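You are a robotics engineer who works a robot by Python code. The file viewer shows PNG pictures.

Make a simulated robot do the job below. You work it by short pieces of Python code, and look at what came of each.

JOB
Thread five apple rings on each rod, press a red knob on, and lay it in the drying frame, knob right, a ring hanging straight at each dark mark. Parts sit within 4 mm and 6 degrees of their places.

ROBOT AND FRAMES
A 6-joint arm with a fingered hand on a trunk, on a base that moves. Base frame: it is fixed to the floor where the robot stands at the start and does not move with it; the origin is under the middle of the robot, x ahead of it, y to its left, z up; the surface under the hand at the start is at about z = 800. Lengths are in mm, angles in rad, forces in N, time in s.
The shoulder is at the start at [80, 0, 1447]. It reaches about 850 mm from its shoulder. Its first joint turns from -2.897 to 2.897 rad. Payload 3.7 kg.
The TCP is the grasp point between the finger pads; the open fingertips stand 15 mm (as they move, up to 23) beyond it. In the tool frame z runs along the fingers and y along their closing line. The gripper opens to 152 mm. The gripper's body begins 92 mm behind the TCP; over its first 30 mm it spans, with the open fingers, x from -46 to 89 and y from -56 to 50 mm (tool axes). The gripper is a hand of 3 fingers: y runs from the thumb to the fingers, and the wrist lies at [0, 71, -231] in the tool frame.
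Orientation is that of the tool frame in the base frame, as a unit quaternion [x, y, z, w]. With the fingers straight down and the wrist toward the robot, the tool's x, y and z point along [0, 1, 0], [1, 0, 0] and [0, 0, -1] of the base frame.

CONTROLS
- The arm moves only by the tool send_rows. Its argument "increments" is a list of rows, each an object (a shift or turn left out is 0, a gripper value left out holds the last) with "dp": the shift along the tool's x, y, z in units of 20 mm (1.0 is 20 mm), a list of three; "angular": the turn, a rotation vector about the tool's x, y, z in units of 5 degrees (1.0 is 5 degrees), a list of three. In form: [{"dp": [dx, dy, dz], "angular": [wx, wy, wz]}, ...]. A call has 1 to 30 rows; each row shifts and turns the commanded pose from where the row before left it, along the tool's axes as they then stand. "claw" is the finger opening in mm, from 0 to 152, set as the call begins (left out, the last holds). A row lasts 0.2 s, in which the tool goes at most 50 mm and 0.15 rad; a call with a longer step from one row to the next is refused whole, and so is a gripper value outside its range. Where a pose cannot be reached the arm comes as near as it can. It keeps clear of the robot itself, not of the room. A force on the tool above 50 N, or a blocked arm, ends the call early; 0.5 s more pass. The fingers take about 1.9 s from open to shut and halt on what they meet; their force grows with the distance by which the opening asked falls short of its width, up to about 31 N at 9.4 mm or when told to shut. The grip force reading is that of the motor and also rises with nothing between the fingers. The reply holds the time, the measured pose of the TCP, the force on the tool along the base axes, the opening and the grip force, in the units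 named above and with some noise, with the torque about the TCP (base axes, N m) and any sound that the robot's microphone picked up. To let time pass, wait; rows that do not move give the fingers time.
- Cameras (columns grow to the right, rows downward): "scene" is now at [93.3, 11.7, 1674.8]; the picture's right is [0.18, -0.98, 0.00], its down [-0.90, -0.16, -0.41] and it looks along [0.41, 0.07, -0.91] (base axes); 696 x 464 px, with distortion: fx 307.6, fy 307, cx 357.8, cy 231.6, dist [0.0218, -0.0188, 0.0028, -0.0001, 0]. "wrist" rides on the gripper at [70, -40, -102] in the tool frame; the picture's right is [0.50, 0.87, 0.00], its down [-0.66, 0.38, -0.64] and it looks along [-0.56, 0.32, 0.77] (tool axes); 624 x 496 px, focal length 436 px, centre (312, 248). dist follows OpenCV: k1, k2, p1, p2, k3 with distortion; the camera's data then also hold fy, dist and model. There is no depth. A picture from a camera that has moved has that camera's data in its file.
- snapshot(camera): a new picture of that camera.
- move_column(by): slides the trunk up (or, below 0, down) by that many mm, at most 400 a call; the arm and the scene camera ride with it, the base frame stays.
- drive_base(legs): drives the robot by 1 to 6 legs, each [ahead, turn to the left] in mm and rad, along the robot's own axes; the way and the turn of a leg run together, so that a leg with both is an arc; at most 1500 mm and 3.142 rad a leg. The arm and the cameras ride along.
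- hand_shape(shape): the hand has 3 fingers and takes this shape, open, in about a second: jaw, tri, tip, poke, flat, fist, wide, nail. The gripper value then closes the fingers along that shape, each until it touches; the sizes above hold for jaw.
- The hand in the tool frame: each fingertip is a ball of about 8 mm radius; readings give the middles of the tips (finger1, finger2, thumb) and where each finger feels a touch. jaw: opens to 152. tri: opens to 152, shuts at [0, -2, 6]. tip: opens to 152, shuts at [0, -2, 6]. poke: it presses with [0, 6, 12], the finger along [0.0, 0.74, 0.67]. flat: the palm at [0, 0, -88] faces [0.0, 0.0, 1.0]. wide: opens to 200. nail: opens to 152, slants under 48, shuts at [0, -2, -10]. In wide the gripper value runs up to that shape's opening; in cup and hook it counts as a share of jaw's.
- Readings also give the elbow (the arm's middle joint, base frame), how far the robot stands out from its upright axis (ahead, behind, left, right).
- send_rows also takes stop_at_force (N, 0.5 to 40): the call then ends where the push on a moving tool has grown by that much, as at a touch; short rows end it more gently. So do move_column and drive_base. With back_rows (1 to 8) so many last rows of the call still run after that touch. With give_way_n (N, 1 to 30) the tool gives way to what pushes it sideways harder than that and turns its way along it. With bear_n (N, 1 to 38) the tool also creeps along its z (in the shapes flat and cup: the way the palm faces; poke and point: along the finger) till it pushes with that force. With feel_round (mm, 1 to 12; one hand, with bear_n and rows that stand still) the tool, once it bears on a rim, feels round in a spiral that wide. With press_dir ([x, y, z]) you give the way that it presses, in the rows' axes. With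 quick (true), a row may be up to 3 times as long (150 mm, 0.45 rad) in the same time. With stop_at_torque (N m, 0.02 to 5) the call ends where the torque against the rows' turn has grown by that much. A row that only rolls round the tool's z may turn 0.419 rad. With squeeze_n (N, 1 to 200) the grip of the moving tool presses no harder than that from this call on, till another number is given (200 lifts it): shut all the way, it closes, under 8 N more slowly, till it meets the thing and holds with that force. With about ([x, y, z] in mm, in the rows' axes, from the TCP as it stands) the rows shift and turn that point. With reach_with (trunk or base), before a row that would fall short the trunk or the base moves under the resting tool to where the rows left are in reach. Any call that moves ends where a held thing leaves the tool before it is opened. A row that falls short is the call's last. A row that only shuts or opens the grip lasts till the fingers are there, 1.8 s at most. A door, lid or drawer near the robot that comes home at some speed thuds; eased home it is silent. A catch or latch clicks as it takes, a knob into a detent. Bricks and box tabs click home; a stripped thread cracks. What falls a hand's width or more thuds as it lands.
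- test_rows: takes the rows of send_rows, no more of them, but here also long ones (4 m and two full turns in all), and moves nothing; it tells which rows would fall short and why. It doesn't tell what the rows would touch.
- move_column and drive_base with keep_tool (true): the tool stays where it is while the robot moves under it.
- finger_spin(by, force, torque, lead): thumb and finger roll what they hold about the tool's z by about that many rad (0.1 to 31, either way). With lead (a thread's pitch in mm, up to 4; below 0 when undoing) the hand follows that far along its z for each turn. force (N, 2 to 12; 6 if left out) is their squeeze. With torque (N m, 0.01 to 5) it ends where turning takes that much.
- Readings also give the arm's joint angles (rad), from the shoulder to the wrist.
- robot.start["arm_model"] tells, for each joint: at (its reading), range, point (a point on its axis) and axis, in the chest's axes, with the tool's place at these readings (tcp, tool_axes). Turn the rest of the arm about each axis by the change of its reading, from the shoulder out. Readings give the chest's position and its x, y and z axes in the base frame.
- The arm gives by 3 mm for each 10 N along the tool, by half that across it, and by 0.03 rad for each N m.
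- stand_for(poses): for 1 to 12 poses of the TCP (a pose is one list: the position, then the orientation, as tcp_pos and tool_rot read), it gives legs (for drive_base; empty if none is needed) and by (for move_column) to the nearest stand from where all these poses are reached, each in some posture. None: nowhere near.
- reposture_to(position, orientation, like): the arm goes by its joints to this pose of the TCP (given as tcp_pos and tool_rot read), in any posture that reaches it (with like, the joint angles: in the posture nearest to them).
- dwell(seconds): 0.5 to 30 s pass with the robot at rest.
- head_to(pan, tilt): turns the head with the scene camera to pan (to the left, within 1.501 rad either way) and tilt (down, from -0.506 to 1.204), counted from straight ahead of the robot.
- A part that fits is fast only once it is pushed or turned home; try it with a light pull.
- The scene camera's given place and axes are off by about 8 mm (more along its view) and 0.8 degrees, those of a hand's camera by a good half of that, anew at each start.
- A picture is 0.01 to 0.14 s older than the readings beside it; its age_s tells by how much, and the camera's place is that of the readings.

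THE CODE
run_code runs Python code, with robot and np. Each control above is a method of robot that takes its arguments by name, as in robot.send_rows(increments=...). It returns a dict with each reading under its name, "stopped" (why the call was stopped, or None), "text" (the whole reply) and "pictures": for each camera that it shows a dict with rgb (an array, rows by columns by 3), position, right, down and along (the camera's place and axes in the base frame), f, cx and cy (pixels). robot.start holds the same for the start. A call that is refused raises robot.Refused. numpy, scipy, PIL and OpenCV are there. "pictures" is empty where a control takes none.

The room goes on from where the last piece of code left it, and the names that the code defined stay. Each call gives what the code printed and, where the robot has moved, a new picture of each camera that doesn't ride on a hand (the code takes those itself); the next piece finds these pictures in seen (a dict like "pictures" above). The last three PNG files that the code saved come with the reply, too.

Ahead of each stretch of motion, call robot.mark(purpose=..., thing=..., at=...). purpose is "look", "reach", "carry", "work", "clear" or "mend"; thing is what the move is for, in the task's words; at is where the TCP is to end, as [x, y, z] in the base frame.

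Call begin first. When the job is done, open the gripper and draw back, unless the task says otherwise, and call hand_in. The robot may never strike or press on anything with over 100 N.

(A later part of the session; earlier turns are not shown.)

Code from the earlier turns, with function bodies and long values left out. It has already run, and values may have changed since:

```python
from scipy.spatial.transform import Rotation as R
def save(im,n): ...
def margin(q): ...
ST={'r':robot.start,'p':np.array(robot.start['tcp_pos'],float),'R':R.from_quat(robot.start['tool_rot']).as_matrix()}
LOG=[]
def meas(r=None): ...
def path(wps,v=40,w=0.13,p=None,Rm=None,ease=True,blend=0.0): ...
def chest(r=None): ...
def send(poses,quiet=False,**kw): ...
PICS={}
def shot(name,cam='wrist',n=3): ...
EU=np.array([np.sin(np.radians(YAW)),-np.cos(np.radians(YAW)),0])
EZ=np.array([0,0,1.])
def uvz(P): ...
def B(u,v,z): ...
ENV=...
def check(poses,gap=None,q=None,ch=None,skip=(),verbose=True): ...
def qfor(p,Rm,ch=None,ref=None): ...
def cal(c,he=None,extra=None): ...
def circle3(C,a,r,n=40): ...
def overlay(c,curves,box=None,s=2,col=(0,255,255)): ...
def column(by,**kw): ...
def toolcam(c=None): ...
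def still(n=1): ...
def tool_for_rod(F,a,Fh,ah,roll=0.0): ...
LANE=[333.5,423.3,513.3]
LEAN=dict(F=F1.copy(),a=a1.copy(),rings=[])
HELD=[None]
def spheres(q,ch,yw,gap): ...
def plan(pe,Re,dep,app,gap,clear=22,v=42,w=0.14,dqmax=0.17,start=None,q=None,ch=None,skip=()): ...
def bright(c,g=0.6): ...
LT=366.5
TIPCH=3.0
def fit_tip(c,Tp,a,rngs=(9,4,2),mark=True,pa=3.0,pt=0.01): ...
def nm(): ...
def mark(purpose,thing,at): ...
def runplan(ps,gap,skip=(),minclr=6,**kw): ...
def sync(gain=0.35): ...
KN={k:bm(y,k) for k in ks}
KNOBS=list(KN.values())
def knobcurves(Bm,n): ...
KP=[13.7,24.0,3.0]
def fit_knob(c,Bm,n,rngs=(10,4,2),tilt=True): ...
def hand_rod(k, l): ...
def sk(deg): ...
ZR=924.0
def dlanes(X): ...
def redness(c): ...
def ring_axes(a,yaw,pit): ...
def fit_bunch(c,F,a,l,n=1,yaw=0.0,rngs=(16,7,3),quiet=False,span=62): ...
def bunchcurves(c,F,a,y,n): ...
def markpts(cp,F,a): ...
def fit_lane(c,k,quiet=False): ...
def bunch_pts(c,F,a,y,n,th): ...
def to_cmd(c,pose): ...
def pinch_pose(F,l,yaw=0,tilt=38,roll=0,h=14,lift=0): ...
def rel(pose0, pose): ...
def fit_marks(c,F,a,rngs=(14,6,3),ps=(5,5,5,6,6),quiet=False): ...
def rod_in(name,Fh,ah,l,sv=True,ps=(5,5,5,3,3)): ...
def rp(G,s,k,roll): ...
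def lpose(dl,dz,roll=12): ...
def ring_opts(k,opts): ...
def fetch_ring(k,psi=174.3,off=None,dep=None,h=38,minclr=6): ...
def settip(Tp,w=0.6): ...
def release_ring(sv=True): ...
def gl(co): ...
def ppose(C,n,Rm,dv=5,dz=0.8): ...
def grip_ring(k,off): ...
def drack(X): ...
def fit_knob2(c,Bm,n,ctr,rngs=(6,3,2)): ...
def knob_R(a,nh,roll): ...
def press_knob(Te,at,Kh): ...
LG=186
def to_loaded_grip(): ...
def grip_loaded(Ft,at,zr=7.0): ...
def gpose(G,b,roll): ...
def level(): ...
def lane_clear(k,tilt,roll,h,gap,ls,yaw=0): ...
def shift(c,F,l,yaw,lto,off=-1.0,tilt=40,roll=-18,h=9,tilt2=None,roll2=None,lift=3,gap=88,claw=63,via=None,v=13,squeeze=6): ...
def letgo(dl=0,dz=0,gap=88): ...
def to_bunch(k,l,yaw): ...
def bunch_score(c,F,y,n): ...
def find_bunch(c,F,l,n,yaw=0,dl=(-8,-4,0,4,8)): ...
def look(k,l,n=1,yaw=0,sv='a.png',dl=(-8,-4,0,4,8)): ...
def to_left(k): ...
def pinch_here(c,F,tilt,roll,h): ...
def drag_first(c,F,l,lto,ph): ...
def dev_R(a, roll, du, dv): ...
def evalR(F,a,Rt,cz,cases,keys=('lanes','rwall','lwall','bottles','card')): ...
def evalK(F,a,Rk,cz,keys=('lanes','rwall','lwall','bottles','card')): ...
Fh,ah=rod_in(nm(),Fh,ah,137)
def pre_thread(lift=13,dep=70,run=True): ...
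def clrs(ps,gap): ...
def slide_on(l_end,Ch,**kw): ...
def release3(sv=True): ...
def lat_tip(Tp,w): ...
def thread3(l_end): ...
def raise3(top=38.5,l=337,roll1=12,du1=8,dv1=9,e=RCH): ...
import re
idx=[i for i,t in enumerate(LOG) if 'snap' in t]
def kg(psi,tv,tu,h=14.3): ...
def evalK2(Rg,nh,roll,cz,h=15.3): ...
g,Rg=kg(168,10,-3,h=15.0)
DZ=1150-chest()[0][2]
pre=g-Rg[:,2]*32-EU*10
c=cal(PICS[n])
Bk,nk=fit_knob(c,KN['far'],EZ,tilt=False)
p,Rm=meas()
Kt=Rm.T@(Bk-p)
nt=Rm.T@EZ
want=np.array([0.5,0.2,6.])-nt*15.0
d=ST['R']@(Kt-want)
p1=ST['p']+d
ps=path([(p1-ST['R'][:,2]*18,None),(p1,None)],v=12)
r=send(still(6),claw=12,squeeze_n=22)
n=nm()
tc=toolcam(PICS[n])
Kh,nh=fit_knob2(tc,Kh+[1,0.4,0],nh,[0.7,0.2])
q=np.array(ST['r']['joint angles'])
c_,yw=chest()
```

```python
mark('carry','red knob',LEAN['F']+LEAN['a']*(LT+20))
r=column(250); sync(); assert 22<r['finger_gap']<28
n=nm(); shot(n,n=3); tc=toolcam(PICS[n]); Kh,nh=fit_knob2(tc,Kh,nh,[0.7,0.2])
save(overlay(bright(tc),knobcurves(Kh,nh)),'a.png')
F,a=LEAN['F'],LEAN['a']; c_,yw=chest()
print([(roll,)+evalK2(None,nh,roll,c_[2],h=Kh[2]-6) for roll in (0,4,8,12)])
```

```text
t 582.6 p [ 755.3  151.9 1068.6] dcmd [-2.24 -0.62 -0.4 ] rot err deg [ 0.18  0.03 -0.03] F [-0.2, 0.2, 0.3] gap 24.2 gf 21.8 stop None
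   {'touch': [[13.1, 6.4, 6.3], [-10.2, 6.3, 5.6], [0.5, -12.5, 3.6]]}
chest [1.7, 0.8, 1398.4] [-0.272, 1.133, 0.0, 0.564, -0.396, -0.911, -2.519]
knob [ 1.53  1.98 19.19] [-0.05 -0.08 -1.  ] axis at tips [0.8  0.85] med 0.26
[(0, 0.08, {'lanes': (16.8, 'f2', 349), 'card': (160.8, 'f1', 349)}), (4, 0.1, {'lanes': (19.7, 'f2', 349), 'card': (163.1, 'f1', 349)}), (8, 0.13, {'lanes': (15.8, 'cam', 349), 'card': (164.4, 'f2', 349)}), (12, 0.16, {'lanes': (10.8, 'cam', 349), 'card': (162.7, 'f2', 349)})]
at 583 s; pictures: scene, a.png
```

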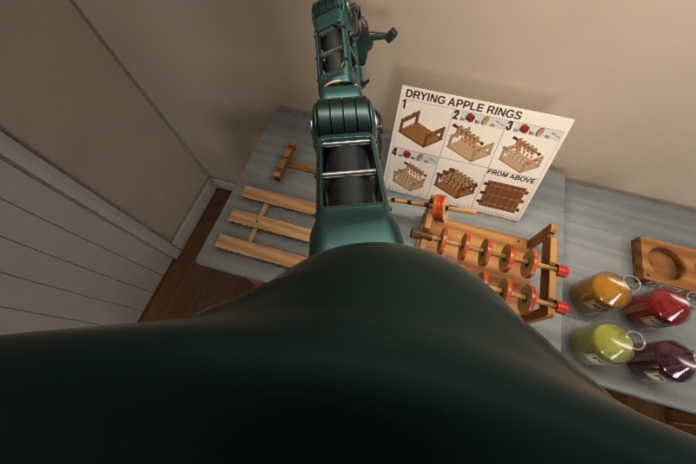

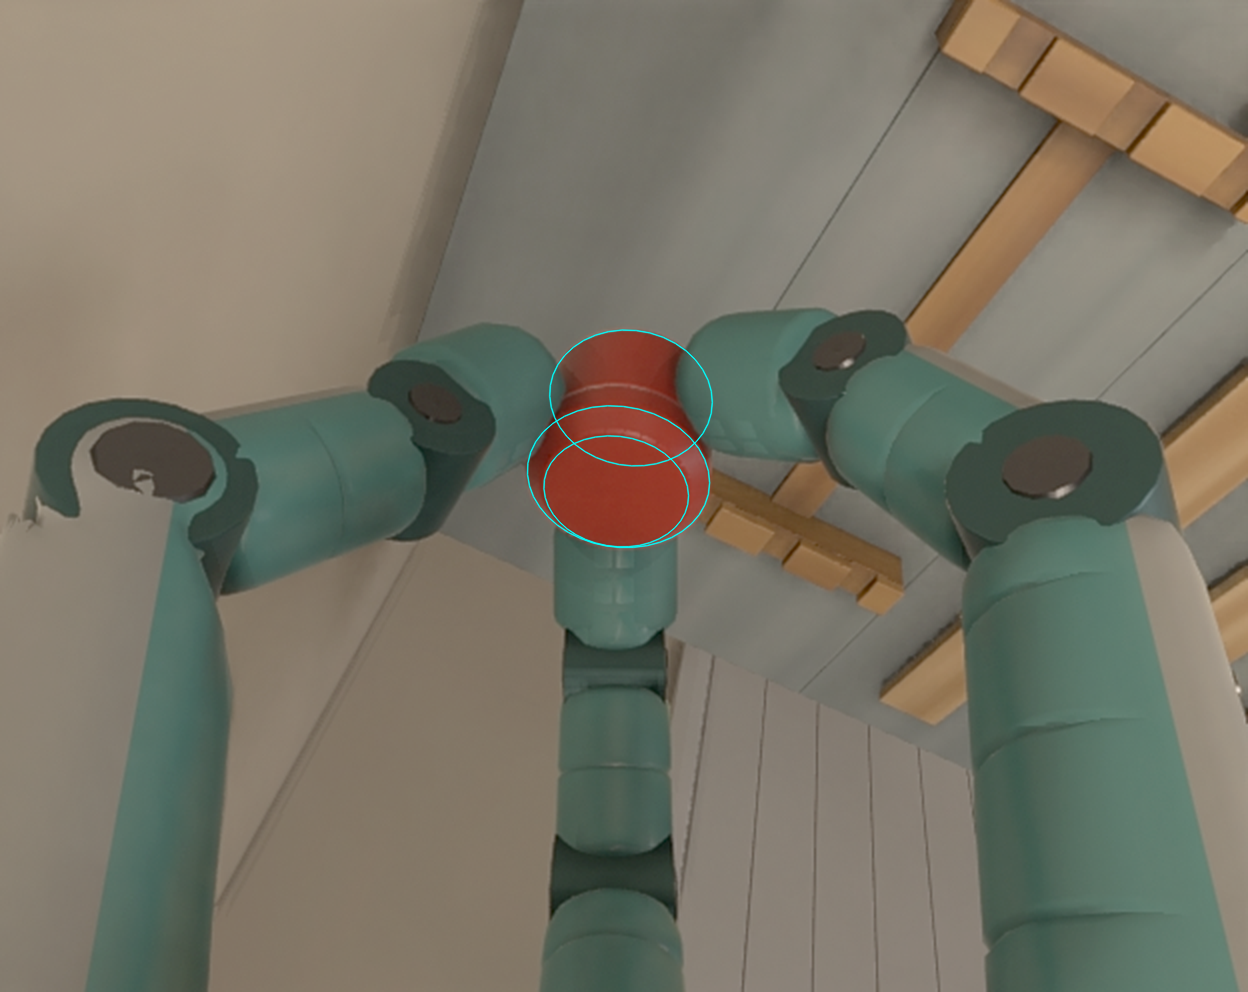

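```python
Rk=knob_R(a,nh,4.5); pk=F+a*(LT+44)-Rk@Kh
ps=plan(pk,Rk,B(10,-70,5),a*30+EZ*10,26,clear=32,v=40,w=0.13); clrs(ps,26); print(np.array([uvz(p) for p,_ in ps]).round())
r=runplan(ps+[ps[-1]],26); sync()
n=nm(); shot(n,n=4); tc=toolcam(PICS[n]); Kh,nh=fit_knob2(tc,Kh,nh,[0.7,0.2])
p,Rm=meas(); T0_=Rm.T@(F+a*LT-p); at=Rm.T@a
Te,at_=fit_tip(tc,T0_,at,mark=True,pa=1.5); print('tip in tool',Te,'expected',T0_,'at',at,at_,'world',uvz(p+Rm@Te))
save(overlay(bright(tc),knobcurves(Kh,nh)+[circle3(Te-at*TIPCH,at,5.9),circle3(Te,at,3.7)]),'a.png')
```

```text
['89:backwall/f2', '92:card/cam', '66:card/f2', '38:card/f2', '30:card/f2', '38:card/f2', '47:card/f2', '59:card/f2', '71:card/f2', '85:card/f2', '74:lean/f0', '62:lean/f0', '63:lean/f2', '42:lean/f2', '37:lean/f2', '46:lanes/f2', '32:lanes/f2']
[[-225.  733. 1069.]
 [-209.  720. 1066.]
 [-182.  704. 1061.]
 [-153.  690. 1056.]
 [-124.  676. 1052.]
 [ -95.  663. 1048.]
 [ -65.  649. 1045.]
 [ -35.  634. 1043.]
 [  -5.  620. 1041.]
 [  26.  604. 1039.]
 [  57.  587. 1037.]
 [  88.  570. 1035.]
 [ 119.  551. 1033.]
 [ 150.  531. 1030.]
 [ 180.  510. 1025.]
 [ 207.  488. 1015.]
 [ 210.  481. 1005.]]
n 18 ikerr 0.05 margin 0.1 dq 0.17 qend [ 0.91  0.7   0.    1.09  0.34 -1.89 -2.1 ] {'card': (30, 'f2', 4), 'lean': (37, 'f2', 14), 'lanes': (32, 'f2', 16)}
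t 586.7 p [ 458.  -255.6 1005. ] dcmd [ 0.57  0.69 -0.46] rot err deg [-0.    0.17  0.15] F [-0.3, 0.2, -0.4] gap 24.3 gf 22.3 stop None
   {'touch': [[12.7, 6.3, 5.3], [-10.7, 7.0, 5.0], [-0.3, -13.0, 3.8]], "joints allow a turn about the tool's z of": [0.349, -1.047]}
knob [ 0.9   1.28 19.05] [-0.01 -0.05 -1.  ] axis at tips [0.69 0.58] med 0.4
tip fit n [6, 5, 9] y [-1.05 -0.93 -0.66  1.27 -0.8 ] sd [1.76 0.99 0.14 0.41 0.32] med 0.33
tip in tool [ 3.16  6.39 63.06] expected [ 3.77  5.38 62.06] at [-0.05 -0.08 -1.  ] [-0.03 -0.07 -1.  ] world [152.68 492.   977.53]
at 587 s; pictures: scene, a.png
```

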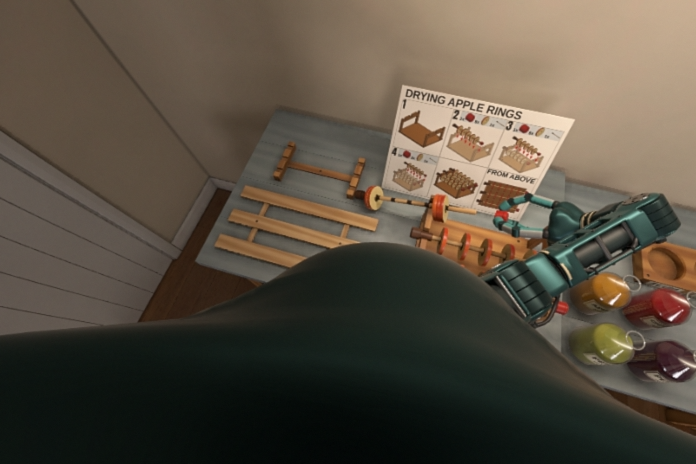

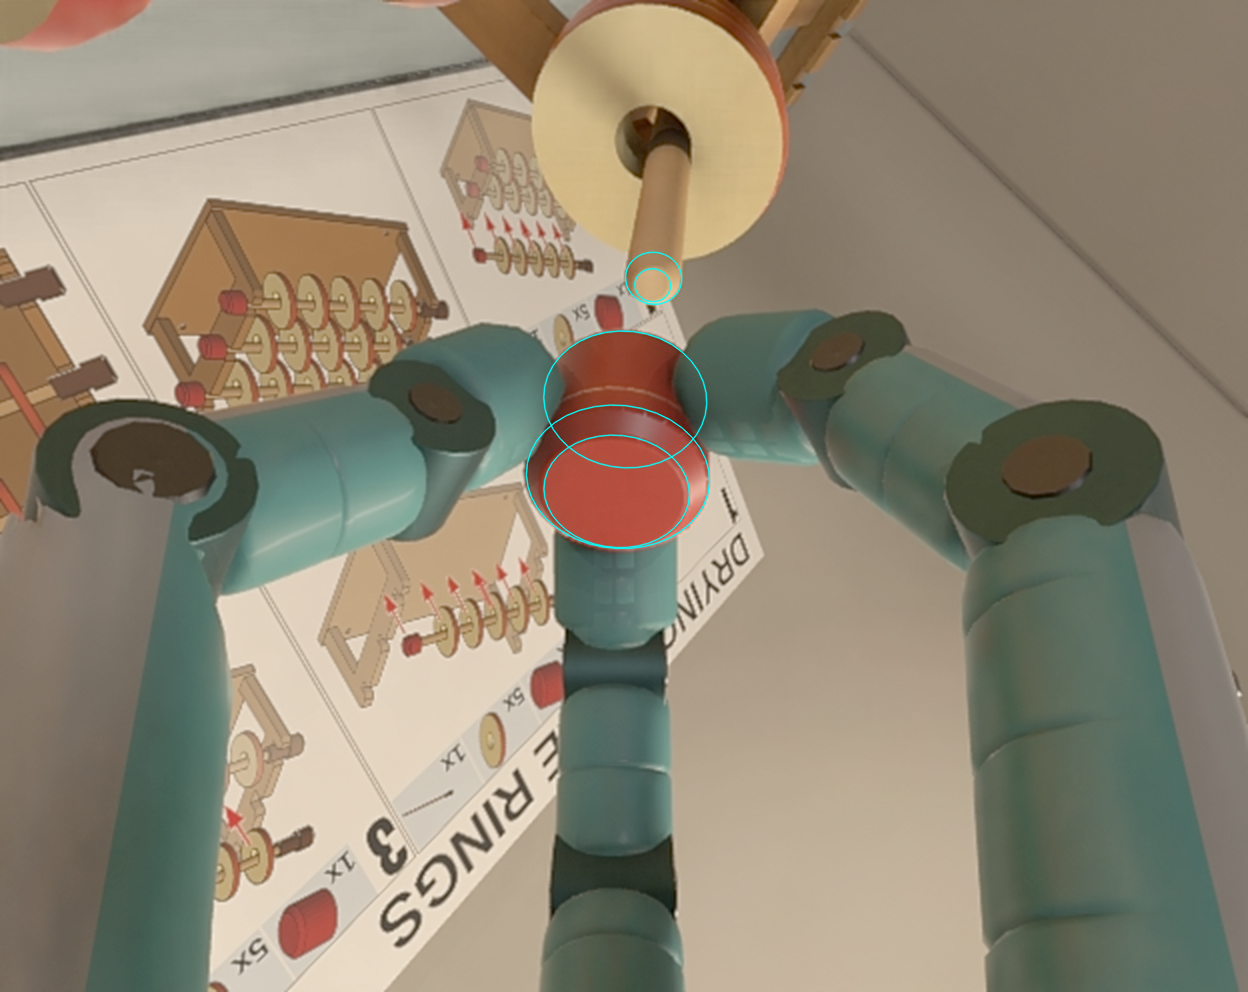

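```python
los=(T0_-tc['position']); los/=np.linalg.norm(los); d=Te-T0_; Te2=T0_+d-los*(d@los)*0.5
Kh=np.array([1.05,1.5,19.15]); print(Te2)
r=press_knob(Te2,at,Kh); print(r.get('heard'))
n=nm(); shot(n,n=3); tc=toolcam(PICS[n]); save(overlay(bright(tc),knobcurves(Kh,nh)),'a.png')
```

```text
[ 3.41  6.22 62.45]
t 589.3 p [ 471.1 -209.8  982.9] dcmd [-0.38 -0.11  0.7 ] rot err deg [-0.18 -0.    0.15] F [1.0, -1.4, -0.1] gap 24.3 gf 21.8 stop None
   {'touch': [[12.6, 6.8, 5.0], [-11.1, 7.1, 4.3], [0.6, -12.9, 3.7]], "joints allow a turn about the tool's z of": [0.349, -1.047]}
t 591.4 p [ 473.5 -201.   977.2] dcmd [-1.27 -1.96  0.66] rot err deg [-0.02  0.07  0.2 ] F [-0.4, -3.2, -0.9] gap 24.6 gf 21.9 stop None
   {'mean force': [-0.62, -2.62, 0.93], 'touch': [[13.1, 6.7, 5.0], [-11.0, 6.9, 4.6], [0.4, -12.6, 3.6]], "joints allow a turn about the tool's z of": [0.349, -1.047], 'heard': 'snap'}
depth 20.198436921590968 F tool [-0.27 -0.62 -2.77]
snap
at 591 s; pictures: scene, a.png
```

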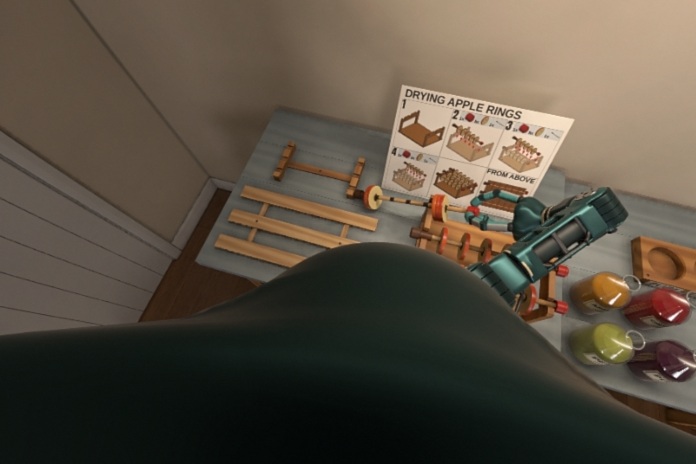

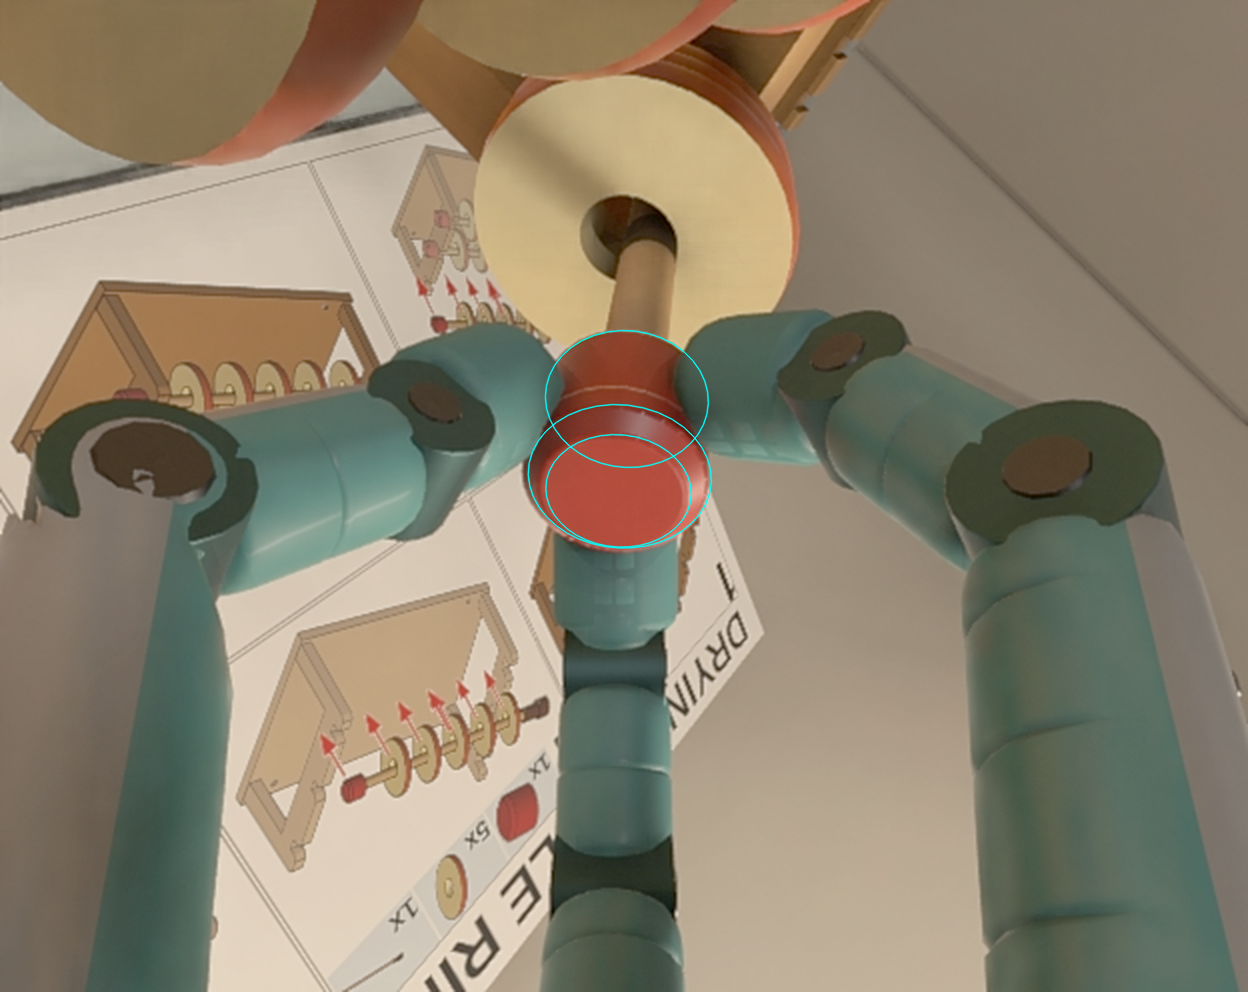

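```python
for t in LOG[idx[-1]+1:idx[-1]+52]:
    d=dict(re.findall(r'^([^:\n]+): (.*)$',t,flags=re.M)); p=np.array(eval(d['tcp_pos'])); Rm=R.from_quat(eval(d['tool_rot'])).as_matrix()
    print(d['clock'],uvz(p).round(1),uvz(Rm[:,2]).round(2),d['finger_gap'],d['grasp_force'],d['ft_force'],eval(d.get('chest position'))[2],np.round(eval(d['joint angles']),2),d.get('stopped'))
```

```text
381.0 [153.8 492.  978.5] [-0.79  0.2  -0.57] 39.6 0.1 [-0.2, 0.2, -0.3] 1331.9 [ 0.87  0.51  0.    1.57  0.64 -1.74 -2.48] None
384.5 [-24.2 526.5 935.7] [ 0.45 -0.08 -0.89] 39.6 0.1 [-0.8, -0.7, -0.1] 1331.9 [-0.29  0.58  0.    1.31 -1.2  -1.88 -2.04] None
385.8 [ -5.3 523.  900. ] [ 0.44 -0.08 -0.89] 39.6 0.1 [0.0, -0.8, 0.1] 1331.9 [-0.25  0.52  0.    1.28 -1.16 -1.81 -1.97] None
388.4 [ -5.8 525.2 899.8] [ 0.44 -0.08 -0.89] 14.9 13.1 [2.5, -1.3, 0.4] 1330.7 [-0.25  0.52  0.    1.28 -1.16 -1.8  -1.97] None
392.7 [  8.9 521.5 955.2] [ 0.01  0.13 -0.99] 14.8 12.5 [0.1, 0.7, -2.4] 1330.7 [-0.03  0.41  0.    1.88 -0.74 -1.87 -2.14] None
396.4 [202.  430.4 954.8] [-0.03  0.01 -1.  ] 14.8 13.1 [-0.4, -0.2, -0.9] 1330.7 [ 0.56  0.34  0.    2.05 -0.36 -1.78 -2.71] None
398.6 [201.8 432.8 930.3] [-0.03  0.01 -1.  ] 14.8 13.2 [-0.8, 0.5, 0.0] 1330.7 [ 0.56  0.3   0.    2.   -0.36 -1.7  -2.68] None
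400.0 [202.1 432.3 928.7] [-0.03  0.01 -1.  ] 36.7 0.1 [0.0, -0.2, 0.5] 1330.7 [ 0.56  0.3   0.    1.99 -0.36 -1.69 -2.68] None
400.9 [202.  433.3 964.8] [-0.03  0.01 -1.  ] 36.6 0.1 [0.9, -0.2, 0.1] 1330.7 [ 0.55  0.36  0.    2.05 -0.36 -1.81 -2.72] None
403.0 [290.7 433.5 946. ] [ 0.67 -0.15 -0.73] 87.7 0.1 [-0.3, -0.3, 0.1] 1330.7 [ 0.34  0.26  0.    1.67 -1.29 -1.33 -2.32] None
403.6 [282.4 431.9 947.4] [ 0.67 -0.15 -0.73] 87.7 0.0 [0.6, 1.0, 0.8] 1330.7 [ 0.33  0.25  0.    1.69 -1.3  -1.35 -2.32] None
409.3 [282.4 431.9 947.3] [ 0.67 -0.15 -0.73] 73.7 6.5 [0.0, 0.0, 0.5] 1330.7 [ 0.33  0.25  0.    1.69 -1.3  -1.35 -2.32] None
411.4 [214.9 430.6 948.6] [ 0.64 -0.24 -0.73] 73.7 6.0 [0.0, 0.2, 0.1] 1330.7 [ 0.15  0.3   0.    1.62 -1.42 -1.63 -2.25] None
413.6 [215.  431.  948.7] [ 0.64 -0.24 -0.73] 87.6 0.0 [0.2, -0.4, -0.8] 1330.7 [ 0.15  0.3   0.    1.62 -1.42 -1.63 -2.25] None
415.0 [290.8 431.2 945.4] [ 0.67 -0.16 -0.73] 87.6 0.1 [0.0, -0.2, 0.4] 1330.7 [ 0.35  0.26  0.    1.67 -1.3  -1.34 -2.32] None
420.8 [290.4 431.3 945.3] [ 0.67 -0.16 -0.73] 72.9 6.2 [-0.7, -0.3, -0.9] 1330.7 [ 0.35  0.26  0.    1.67 -1.3  -1.34 -2.32] None
422.4 [267.2 430.3 947.1] [ 0.64 -0.24 -0.73] 72.9 5.9 [0.4, 0.3, -0.3] 1330.7 [ 0.28  0.32  0.    1.58 -1.37 -1.51 -2.25] None
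425.6 [266.  429.9 947.2] [ 0.64 -0.24 -0.73] 72.9 5.9 [0.8, -0.3, -0.2] 1330.7 [ 0.28  0.32  0.    1.59 -1.37 -1.51 -2.25] None
426.7 [266.  429.8 947.1] [ 0.64 -0.24 -0.73] 87.8 0.1 [-0.3, -0.4, 0.1] 1330.7 [ 0.28  0.32  0.    1.59 -1.37 -1.51 -2.25] None
427.8 [302.7 432.4 947.8] [ 0.67 -0.17 -0.73] 87.9 0.0 [0.8, -0.5, -0.3] 1330.7 [ 0.38  0.28  0.    1.65 -1.28 -1.32 -2.33] None
433.6 [302.2 432.6 947.7] [ 0.67 -0.17 -0.73] 71.5 6.4 [0.1, 0.6, 0.5] 1330.7 [ 0.38  0.28  0.    1.65 -1.29 -1.32 -2.33] None
434.9 [320.8 429.6 948.4] [ 0.64 -0.24 -0.73] 71.5 6.0 [0.1, 0.5, -0.1] 1330.7 [ 0.41  0.36  0.    1.53 -1.33 -1.38 -2.26] None
437.9 [320.8 430.  948.3] [ 0.64 -0.25 -0.73] 84.8 0.0 [-0.2, 0.1, -0.3] 1330.7 [ 0.41  0.36  0.    1.52 -1.33 -1.39 -2.26] None
440.1 [ 93.2 422.7 951.3] [ 0.4   0.   -0.92] 84.7 0.1 [-0.6, -1.0, 2.3] 1332.2 [-0.07  0.24  0.    1.95 -1.27 -1.96 -2.1 ] None
446.0 [ 93.1 423.5 949.7] [ 0.4   0.   -0.92] 69.3 5.3 [0.2, 0.1, 1.2] 1330.0 [-0.06  0.24  0.    1.95 -1.27 -1.96 -2.1 ] None
447.3 [116.1 426.8 950.8] [ 0.41 -0.14 -0.9 ] 67.8 5.2 [1.0, 0.5, 2.3] 1330.0 [ 0.01  0.32  0.    1.84 -1.27 -1.95 -2.22] None
449.5 [116.8 427.2 952.3] [ 0.41 -0.14 -0.9 ] 85.6 0.1 [0.4, 0.7, 0.3] 1330.0 [ 0.01  0.31  0.    1.84 -1.27 -1.94 -2.22] None
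450.8 [126.9 428.6 946.4] [ 0.54 -0.21 -0.82] 86.1 0.0 [-0.6, 0.5, 0.8] 1330.0 [-0.03  0.31  0.    1.7  -1.37 -1.87 -2.22] None
456.6 [126.9 428.6 946.3] [ 0.54 -0.21 -0.82] 70.3 5.9 [-0.6, 0.0, -0.9] 1330.0 [-0.03  0.31  0.    1.7  -1.37 -1.87 -2.22] None
458.2 [169.3 432.1 948.6] [ 0.63 -0.25 -0.73] 70.3 5.7 [-0.5, 1.3, 0.2] 1330.0 [ 0.04  0.31  0.    1.61 -1.45 -1.75 -2.24] None
460.4 [168.9 432.4 948.6] [ 0.63 -0.25 -0.73] 87.0 0.1 [-0.7, -0.9, 0.4] 1330.0 [ 0.04  0.31  0.    1.61 -1.44 -1.75 -2.24] None
461.4 [ 167.4  442.  1002.1] [ 0.63 -0.25 -0.73] 87.1 0.0 [-0.3, 0.1, 0.6] 1330.0 [ 0.04  0.39  0.    1.71 -1.48 -1.77 -2.4 ] None
465.4 [-350.5  637.2  955.9] [ 0.    0.3  -0.96] 35.9 0.0 [-0.6, -0.2, 0.4] 1330.0 [-0.58  0.86  0.    0.92 -0.68 -1.02 -2.33] None
467.0 [-350.3  637.6  871.2] [ 0.    0.3  -0.96] 35.9 0.0 [1.0, -0.4, -0.8] 1247.8 [-0.58  0.86  0.    0.92 -0.68 -1.02 -2.33] None
468.4 [-350.3  648.7  833. ] [ 0.    0.3  -0.96] 35.9 0.1 [-0.9, 0.5, 0.4] 1247.8 [-0.57  0.9   0.    0.68 -0.76 -0.87 -2.18] None
470.5 [-350.5  648.6  833.4] [ 0.    0.3  -0.96] 18.3 11.1 [-0.4, -0.2, 0.3] 1247.8 [-0.57  0.9   0.    0.68 -0.76 -0.87 -2.18] None
471.6 [-350.   646.4  840.9] [ 0.    0.3  -0.96] 18.4 10.9 [0.7, 0.1, -0.6] 1247.8 [-0.57  0.9   0.    0.72 -0.74 -0.9  -2.22] None
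473.9 [-350.8  647.   983.5] [ 0.    0.3  -0.96] 18.3 10.9 [-0.6, -0.5, -1.0] 1388.2 [-0.57  0.9   0.    0.73 -0.74 -0.9  -2.22] None
477.0 [-42.3 524.3 903.9] [ 0.45  0.12 -0.88] 18.3 10.8 [0.0, -0.3, -0.8] 1388.2 [-0.3   0.24  0.    1.58 -0.78 -1.21 -2.72] None
478.7 [-49.8 524.4 879.7] [ 0.45  0.12 -0.88] 18.3 12.0 [0.2, 0.5, -1.2] 1388.2 [-0.32  0.24  0.    1.48 -0.82 -1.16 -2.63] None
479.4 [-49.9 524.3 879.5] [ 0.45  0.12 -0.88] 17.9 10.8 [-1.9, -0.9, 1.9] 1387.6 [-0.32  0.24  0.    1.47 -0.83 -1.15 -2.62] None
480.8 [-50.9 523.9 878.1] [ 0.45  0.12 -0.88] 41.6 0.1 [-0.1, -0.4, -1.0] 1387.5 [-0.32  0.24  0.    1.47 -0.83 -1.15 -2.62] None
482.9 [-118.3  292.7  863.5] [ 0. -0. -1.] 87.5 0.1 [0.2, 0.7, 0.3] 1386.7 [-0.56 -0.34  0.    2.2  -0.43 -1.3  -2.48] None
484.4 [-121.   290.8  824.5] [ 0. -0. -1.] 87.5 0.0 [-1.1, -0.4, -0.1] 1386.7 [-0.58 -0.35  0.    2.05 -0.46 -1.17 -2.4 ] None
484.9 [-121.   291.4  824.4] [ 0. -0. -1.] 87.5 0.1 [0.0, 1.0, -0.1] 1386.7 [-0.58 -0.35  0.    2.05 -0.46 -1.17 -2.4 ] None
486.5 [-121.2  291.5  824.4] [ 0. -0. -1.] 65.5 12.0 [0.6, 0.0, -0.2] 1386.7 [-0.58 -0.35  0.    2.05 -0.46 -1.17 -2.4 ] None
490.8 [182.7 486.4 991. ] [-0.8   0.03 -0.6 ] 65.6 12.0 [-0.6, -0.2, -0.6] 1386.7 [ 0.79  0.74  0.    1.07  0.2  -1.92 -2.18] None
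493.6 [129.8 495.8 964.2] [-0.8   0.03 -0.6 ] 64.9 11.9 [-0.9, -1.2, 0.2] 1386.7 [ 0.7   0.64  0.    1.15  0.22 -1.89 -2.1 ] None
495.0 [130.1 495.9 964.4] [-0.8   0.03 -0.6 ] 87.2 0.0 [0.0, 0.3, -0.4] 1386.8 [ 0.7   0.64  0.    1.15  0.22 -1.89 -2.1 ] None
496.0 [168.6 488.2 988.2] [-0.8   0.03 -0.6 ] 87.3 0.0 [-0.4, -0.4, 0.0] 1386.8 [ 0.77  0.72  0.    1.1   0.21 -1.93 -2.16] None
499.8 [-204.4  290.7  859.9] [-0. -0. -1.] 87.3 0.0 [0.0, -0.7, 0.6] 1386.8 [-0.85 -0.16  0.    2.04 -0.56 -1.45 -2.24] None
at 591 s; pictures: none, as the robot has not moved
```

```python
LEAN['knob']=8; c_,yw=chest(); F,a=LEAN['F'],LEAN['a']; HELD[0]=None
Fh_s,ah_s=Fh,ah
Fh,ah=hand_rod(1,LG); gR,RR=tool_for_rod(F,a,Fh,ah,0)
V=LANE[2]
test={'grip':((gR,RR),14,('lean',)),'pre':((gR-RR[:,2]*40,RR),38,()),
 'lev':(gpose(B(9,521,950),sk(11),8),14,('lean',)),'c1':(gpose(B(32,520,979),sk(8),10),14,('lean',)),'c2':(gpose(B(118,518,987),sk(4),5),14,('lean',)),
 'c3':(gpose(B(201,V+3,985),sk(0.15),0),14,('lean',)),'lay':(gpose(B(203,V,924),sk(0.15),0),14,('lean',))}
Fl=B(17,V,ZR)
for nme,args,gap in (('b',(255,8,40,-18,9),88),('r3',(186,0,40,-18,9),74),('r5',(290,0,40,-18,9),88),('l1',(60,0,24,0,17),85),('l1b',(82,0,24,-8,17),85),('l2',(92,0,32,-14,10.5),86),('l2b',(134,0,39,-18,10.5),86)):
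    test[nme]=(pinch_pose(Fl,*args),gap,('lean',))
for cz in (1398,1360,1332):
  print(cz)
  for k,(ps_,gap,skip) in test.items():
    c1=c_*[1,1,0]+[0,0,cz]; q=qfor(*ps_,c1)
    if q is None: print('  ',k,None); continue
    n_,X,rr=spheres(q,c1,yw,gap)
    print('  ',k,round(margin(q),2),q.round(2),{kk:(round(float((f(X)-rr).min())),n_[(f(X)-rr).argmin()]) for kk,f in ENV.items() if (f(X)-rr).min()<40 and kk not in skip})
```

```text
1398
   grip 0.3 [-0.25  0.57  0.    0.93 -1.11 -1.71 -1.69] {'lwall': (20, 'f2')}
   pre 0.22 [-0.28  0.59  0.    1.03 -1.13 -1.79 -1.78] {'lwall': (37, 'f2'), 'lean': (30, 'f1')}
   lev 0.29 [-0.05  0.34  0.    1.72 -0.74 -1.71 -1.96] {'lwall': (20, 'f2')}
   c1 0.3 [ 0.01  0.33  0.    1.84 -0.71 -1.71 -2.09] {'lwall': (38, 'f2')}
   c2 0.36 [ 0.25  0.39  0.    1.8  -0.55 -1.65 -2.35] {}
   c3 0.44 [ 0.44  0.49  0.    1.64 -0.43 -1.56 -2.56] {}
   lay 0.52 [ 0.45  0.42  0.    1.51 -0.43 -1.38 -2.49] {'lanes': (19, 'f0')}
   b 0.71 [ 0.28  0.53  0.    0.98 -1.42 -1.29 -1.87] {'rwall': (34, 'f2'), 'lanes': (8, 'f0')}
   r3 0.45 [ 0.14  0.62  0.    0.81 -1.4  -1.56 -1.75] {'lanes': (14, 'f0')}
   r5 0.59 [ 0.35  0.72  0.    0.63 -1.45 -1.34 -1.7 ] {'rwall': (30, 'f2'), 'lanes': (8, 'f0')}
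   l1 0.21 [-0.03  0.43  0.    1.39 -1.15 -1.79 -1.74] {'lwall': (0, 'f0'), 'lanes': (16, 'f0')}
   l1b 0.23 [ 0.02  0.52  0.    1.23 -1.14 -1.78 -1.82] {'lwall': (21, 'f0'), 'lanes': (8, 'f0')}
   l2 0.26 [-0.01  0.59  0.    0.99 -1.26 -1.75 -1.78] {'lwall': (26, 'f0'), 'lanes': (8, 'f0')}
   l2b 0.34 [ 0.04  0.63  0.    0.82 -1.37 -1.66 -1.75] {'lanes': (10, 'f0')}
1360
   grip 0.23 [-0.25  0.56  0.    1.11 -1.14 -1.78 -1.83] {'lwall': (20, 'f2')}
   pre 0.16 [-0.28  0.59  0.    1.18 -1.16 -1.85 -1.92] {'lwall': (37, 'f2'), 'lean': (30, 'f2')}
   lev 0.2 [-0.05  0.39  0.    1.8  -0.75 -1.81 -2.05] {'lwall': (20, 'f2')}
   c1 0.2 [ 0.01  0.39  0.    1.92 -0.72 -1.81 -2.17] {'lwall': (38, 'f2')}
   c2 0.25 [ 0.25  0.45  0.    1.87 -0.56 -1.76 -2.42] {}
   c3 0.34 [ 0.44  0.54  0.    1.71 -0.43 -1.67 -2.61] {}
   lay 0.46 [ 0.45  0.45  0.    1.61 -0.43 -1.5  -2.54] {'lanes': (19, 'f0')}
   b 0.68 [ 0.28  0.52  0.    1.15 -1.37 -1.32 -2.03] {'rwall': (34, 'f2'), 'lanes': (8, 'f0')}
   r3 0.42 [ 0.14  0.59  0.    1.02 -1.41 -1.59 -1.92] {'lanes': (14, 'f0')}
   r5 0.64 [ 0.35  0.66  0.    0.89 -1.41 -1.37 -1.9 ] {'rwall': (30, 'f2'), 'lanes': (8, 'f0')}
   l1 0.16 [-0.03  0.45  0.    1.5  -1.18 -1.85 -1.87] {'lwall': (0, 'f0'), 'lanes': (16, 'f0')}
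   l1b 0.18 [ 0.02  0.53  0.    1.35 -1.17 -1.83 -1.95] {'lwall': (21, 'f0'), 'lanes': (8, 'f0')}
   l2 0.22 [-0.01  0.58  0.    1.15 -1.29 -1.79 -1.92] {'lwall': (26, 'f0'), 'lanes': (8, 'f0')}
   l2b 0.31 [ 0.04  0.6   0.    1.02 -1.39 -1.7  -1.92] {'lanes': (10, 'f0')}
1332
   grip 0.19 [-0.25  0.56  0.    1.21 -1.16 -1.82 -1.93] {'lwall': (20, 'f2')}
   pre 0.12 [-0.28  0.6   0.    1.26 -1.19 -1.89 -2.01] {'lwall': (37, 'f2'), 'lean': (30, 'f2')}
   lev 0.13 [-0.05  0.43  0.    1.85 -0.77 -1.88 -2.11] {'lwall': (20, 'f2')}
   c1 0.13 [ 0.01  0.44  0.    1.96 -0.74 -1.88 -2.24] {'lwall': (38, 'f2')}
   c2 0.18 [ 0.25  0.5   0.    1.91 -0.57 -1.83 -2.47] {}
   c3 0.26 [ 0.44  0.58  0.    1.75 -0.44 -1.75 -2.65] {}
   lay 0.43 [ 0.45  0.49  0.    1.66 -0.42 -1.58 -2.58] {'lanes': (19, 'f0')}
   b 0.66 [ 0.28  0.52  0.    1.25 -1.35 -1.34 -2.14] {'rwall': (34, 'f2'), 'lanes': (8, 'f0')}
   r3 0.4 [ 0.14  0.59  0.    1.13 -1.41 -1.61 -2.03] {'lanes': (14, 'f0')}
   r5 0.62 [ 0.35  0.65  0.    1.02 -1.38 -1.39 -2.02] {'rwall': (30, 'f2'), 'lanes': (8, 'f0')}
   l1 0.13 [-0.03  0.47  0.    1.57 -1.21 -1.88 -1.96] {'lwall': (0, 'f0'), 'lanes': (16, 'f0')}
   l1b 0.14 [ 0.02  0.55  0.    1.42 -1.2  -1.86 -2.04] {'lwall': (21, 'f0'), 'lanes': (8, 'f0')}
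   l2 0.19 [-0.01  0.59  0.    1.24 -1.31 -1.82 -2.02] {'lwall': (26, 'f0'), 'lanes': (8, 'f0')}
   l2b 0.29 [ 0.04  0.59  0.    1.13 -1.41 -1.71 -2.03] {'lanes': (10, 'f0')}
at 591 s; pictures: none, as the robot has not moved
```

```python
pre_=path([(ST['p']+a*17,None)],v=17,ease=False)
ps=pre_+plan(gR-RR[:,2]*40,RR,a*40+EZ*10,-RR[:,2]*50,38,start=pre_[-1],clear=18); clrs(ps,38); sq=check(ps,gap=38)
print(np.array([uvz(p) for p,_ in ps]).round())
assert sq[:,8].min()>0.03
Ft,at=to_loaded_grip()
```

```text
['4:lean/f0', '10:lean/f0', '24:lean/f0', '35:lean/f0', '48:lean/f0', '54:lean/f0', '43:lean/f0', '40:lean/f0', '37:lean/f0', '35:lean/f2', '35:lean/f2', '38:lwall/f2', '41:lwall/f2', '30:lean/f1']
n 14 ikerr 0.04 margin 0.1 dq 0.15 qend [-0.28  0.59  0.    1.03 -1.13 -1.79 -1.78] {'lwall': (36, 'f2', 10), 'lean': (4, 'f0', 0), 'lanes': (24, 'f2', 0)}
[[ 166.  489.  984.]
 [ 178.  495.  999.]
 [ 179.  518. 1020.]
 [ 165.  540. 1028.]
 [ 143.  557. 1027.]
 [ 116.  569. 1022.]
 [  89.  575. 1013.]
 [  63.  576. 1002.]
 [  39.  572.  992.]
 [  18.  566.  981.]
 [   0.  557.  972.]
 [ -15.  547.  962.]
 [ -25.  537.  949.]
 [ -24.  532.  937.]]
n 14 ikerr 0.05 margin 0.11 dq 0.14 qend [-0.28  0.59  0.    1.04 -1.13 -1.79 -1.78] {'lwall': (37, 'f2', 13), 'lean': (4, 'f0', 0), 'lanes': (24, 'f2', 0)}
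t 596.0 p [532.  -29.3 936.9] dcmd [0.66 0.03 0.11] rot err deg [-0.04 -0.05 -0.2 ] F [0.1, 0.0, -0.4] gap 39.3 gf 0.2 stop None
   {"joints allow a turn about the tool's z of": [0.349, -1.047]}
marks n [13, 18, 18, 11, 0] y [-0.46  1.19  0.7  -1.16 -1.4 ] sd [0.09 0.18 0.06 0.47 0.22] med 0.24
rod fit n 54 y [-0.02  0.07 -0.05  0.22  0.06] sd [0.09 0.12 0.23 0.3  0.43] med 0.28
rod [-165.82  557.65  809.73] [ 0.87 -0.18  0.46] old [-166.34  555.33  810.89] [ 0.87 -0.18  0.45]
at 596 s; pictures: scene, a.png
```

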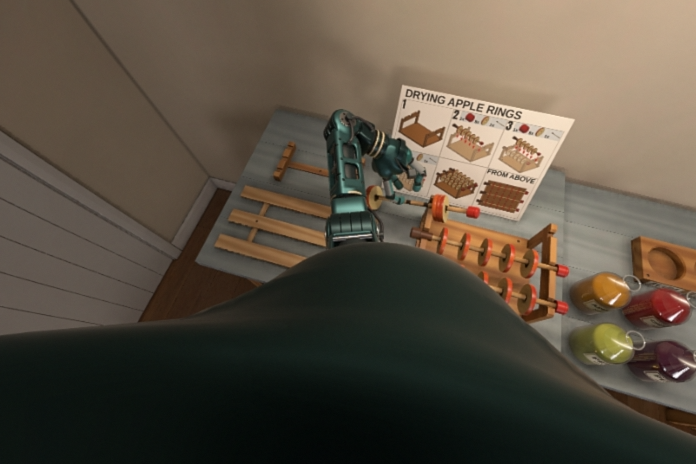

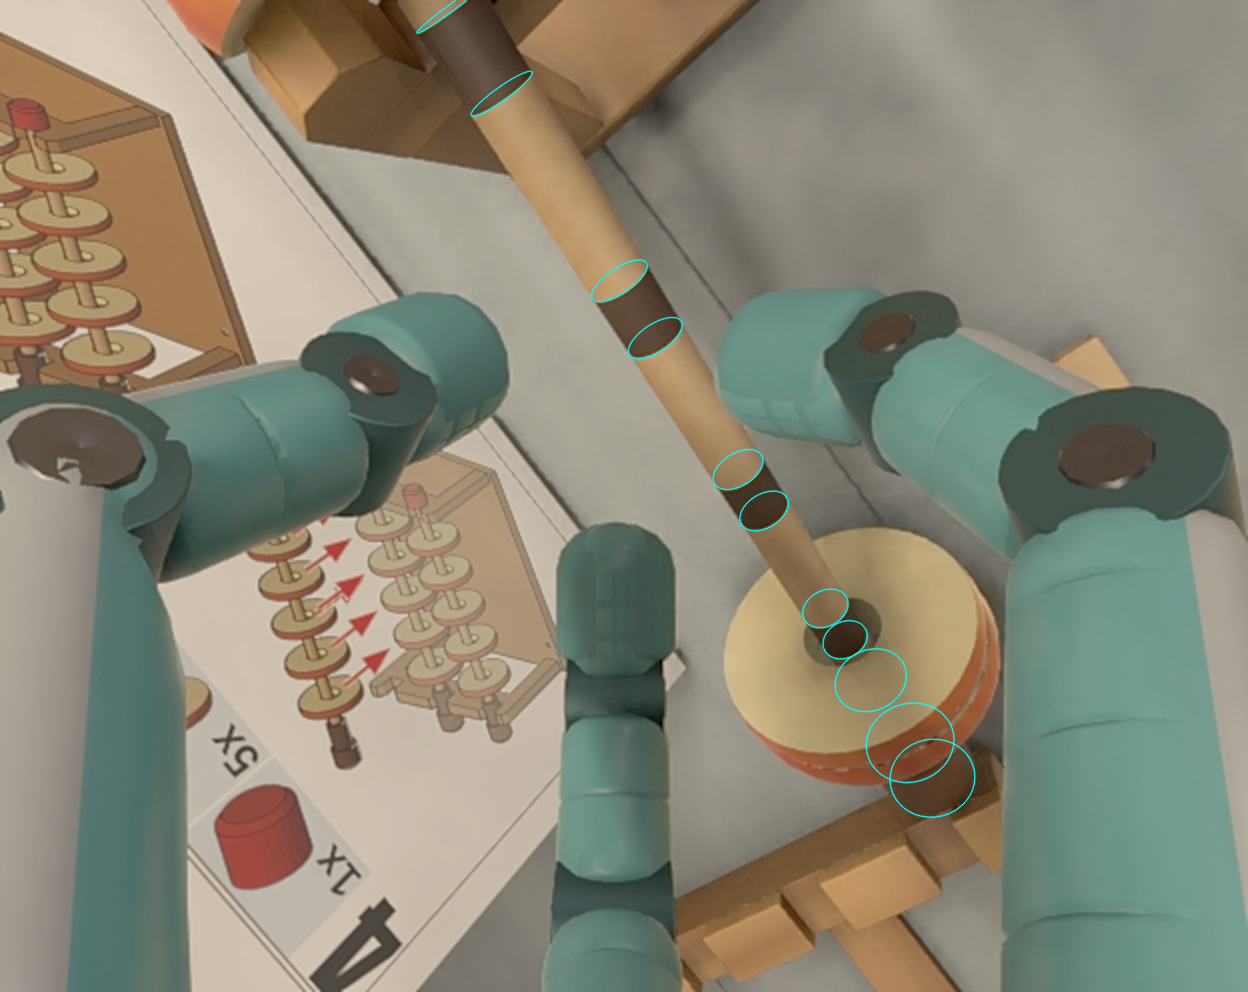

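```python
Fh,ah=grip_loaded(Ft,at)
```

```text
rod fit n 57 y [-0.04  0.03 -0.16  0.05 -0.28] sd [0.07 0.09 0.13 0.24 0.27] med 0.27
grip point [3.7  2.36 6.57] dir [ 50.36 -86.39   0.09] | foot [-165.72  557.62  809.77] tip [126.57 496.41 961.58]
err [-0.36 -0.21 -0.43]
t 600.1 p [526.7 -47.2 899.9] dcmd [ 0.05 -0.75 -1.21] rot err deg [-0.01 -0.08  0.11] F [-0.8, -0.4, 0.3] gap 16.6 gf 8.9 stop None
   {'mean force': [0.13, -0.44, -0.05], 'touch': [[9.7, 5.7, 5.1], [-4.7, 8.9, 4.4], [4.8, -9.1, 4.1]], "joints allow a turn about the tool's z of": [0.524, -1.222]}
[[15.2, 8.7, 6.6], [-9.2, 5.9, 3.7], [0.3, -11.9, 3.7]]
rod fit n 52 y [-0.05  0.11 -0.12  0.04 -0.22] sd [0.06 0.09 0.13 0.23 0.28] med 0.29
grip point [5.31 2.78 6.57] dir [ 50.5  -86.31   0.08] | foot [-165.5   556.65  809.67] tip [126.47 494.77 961.81]
at 600 s; pictures: scene, a.png
```

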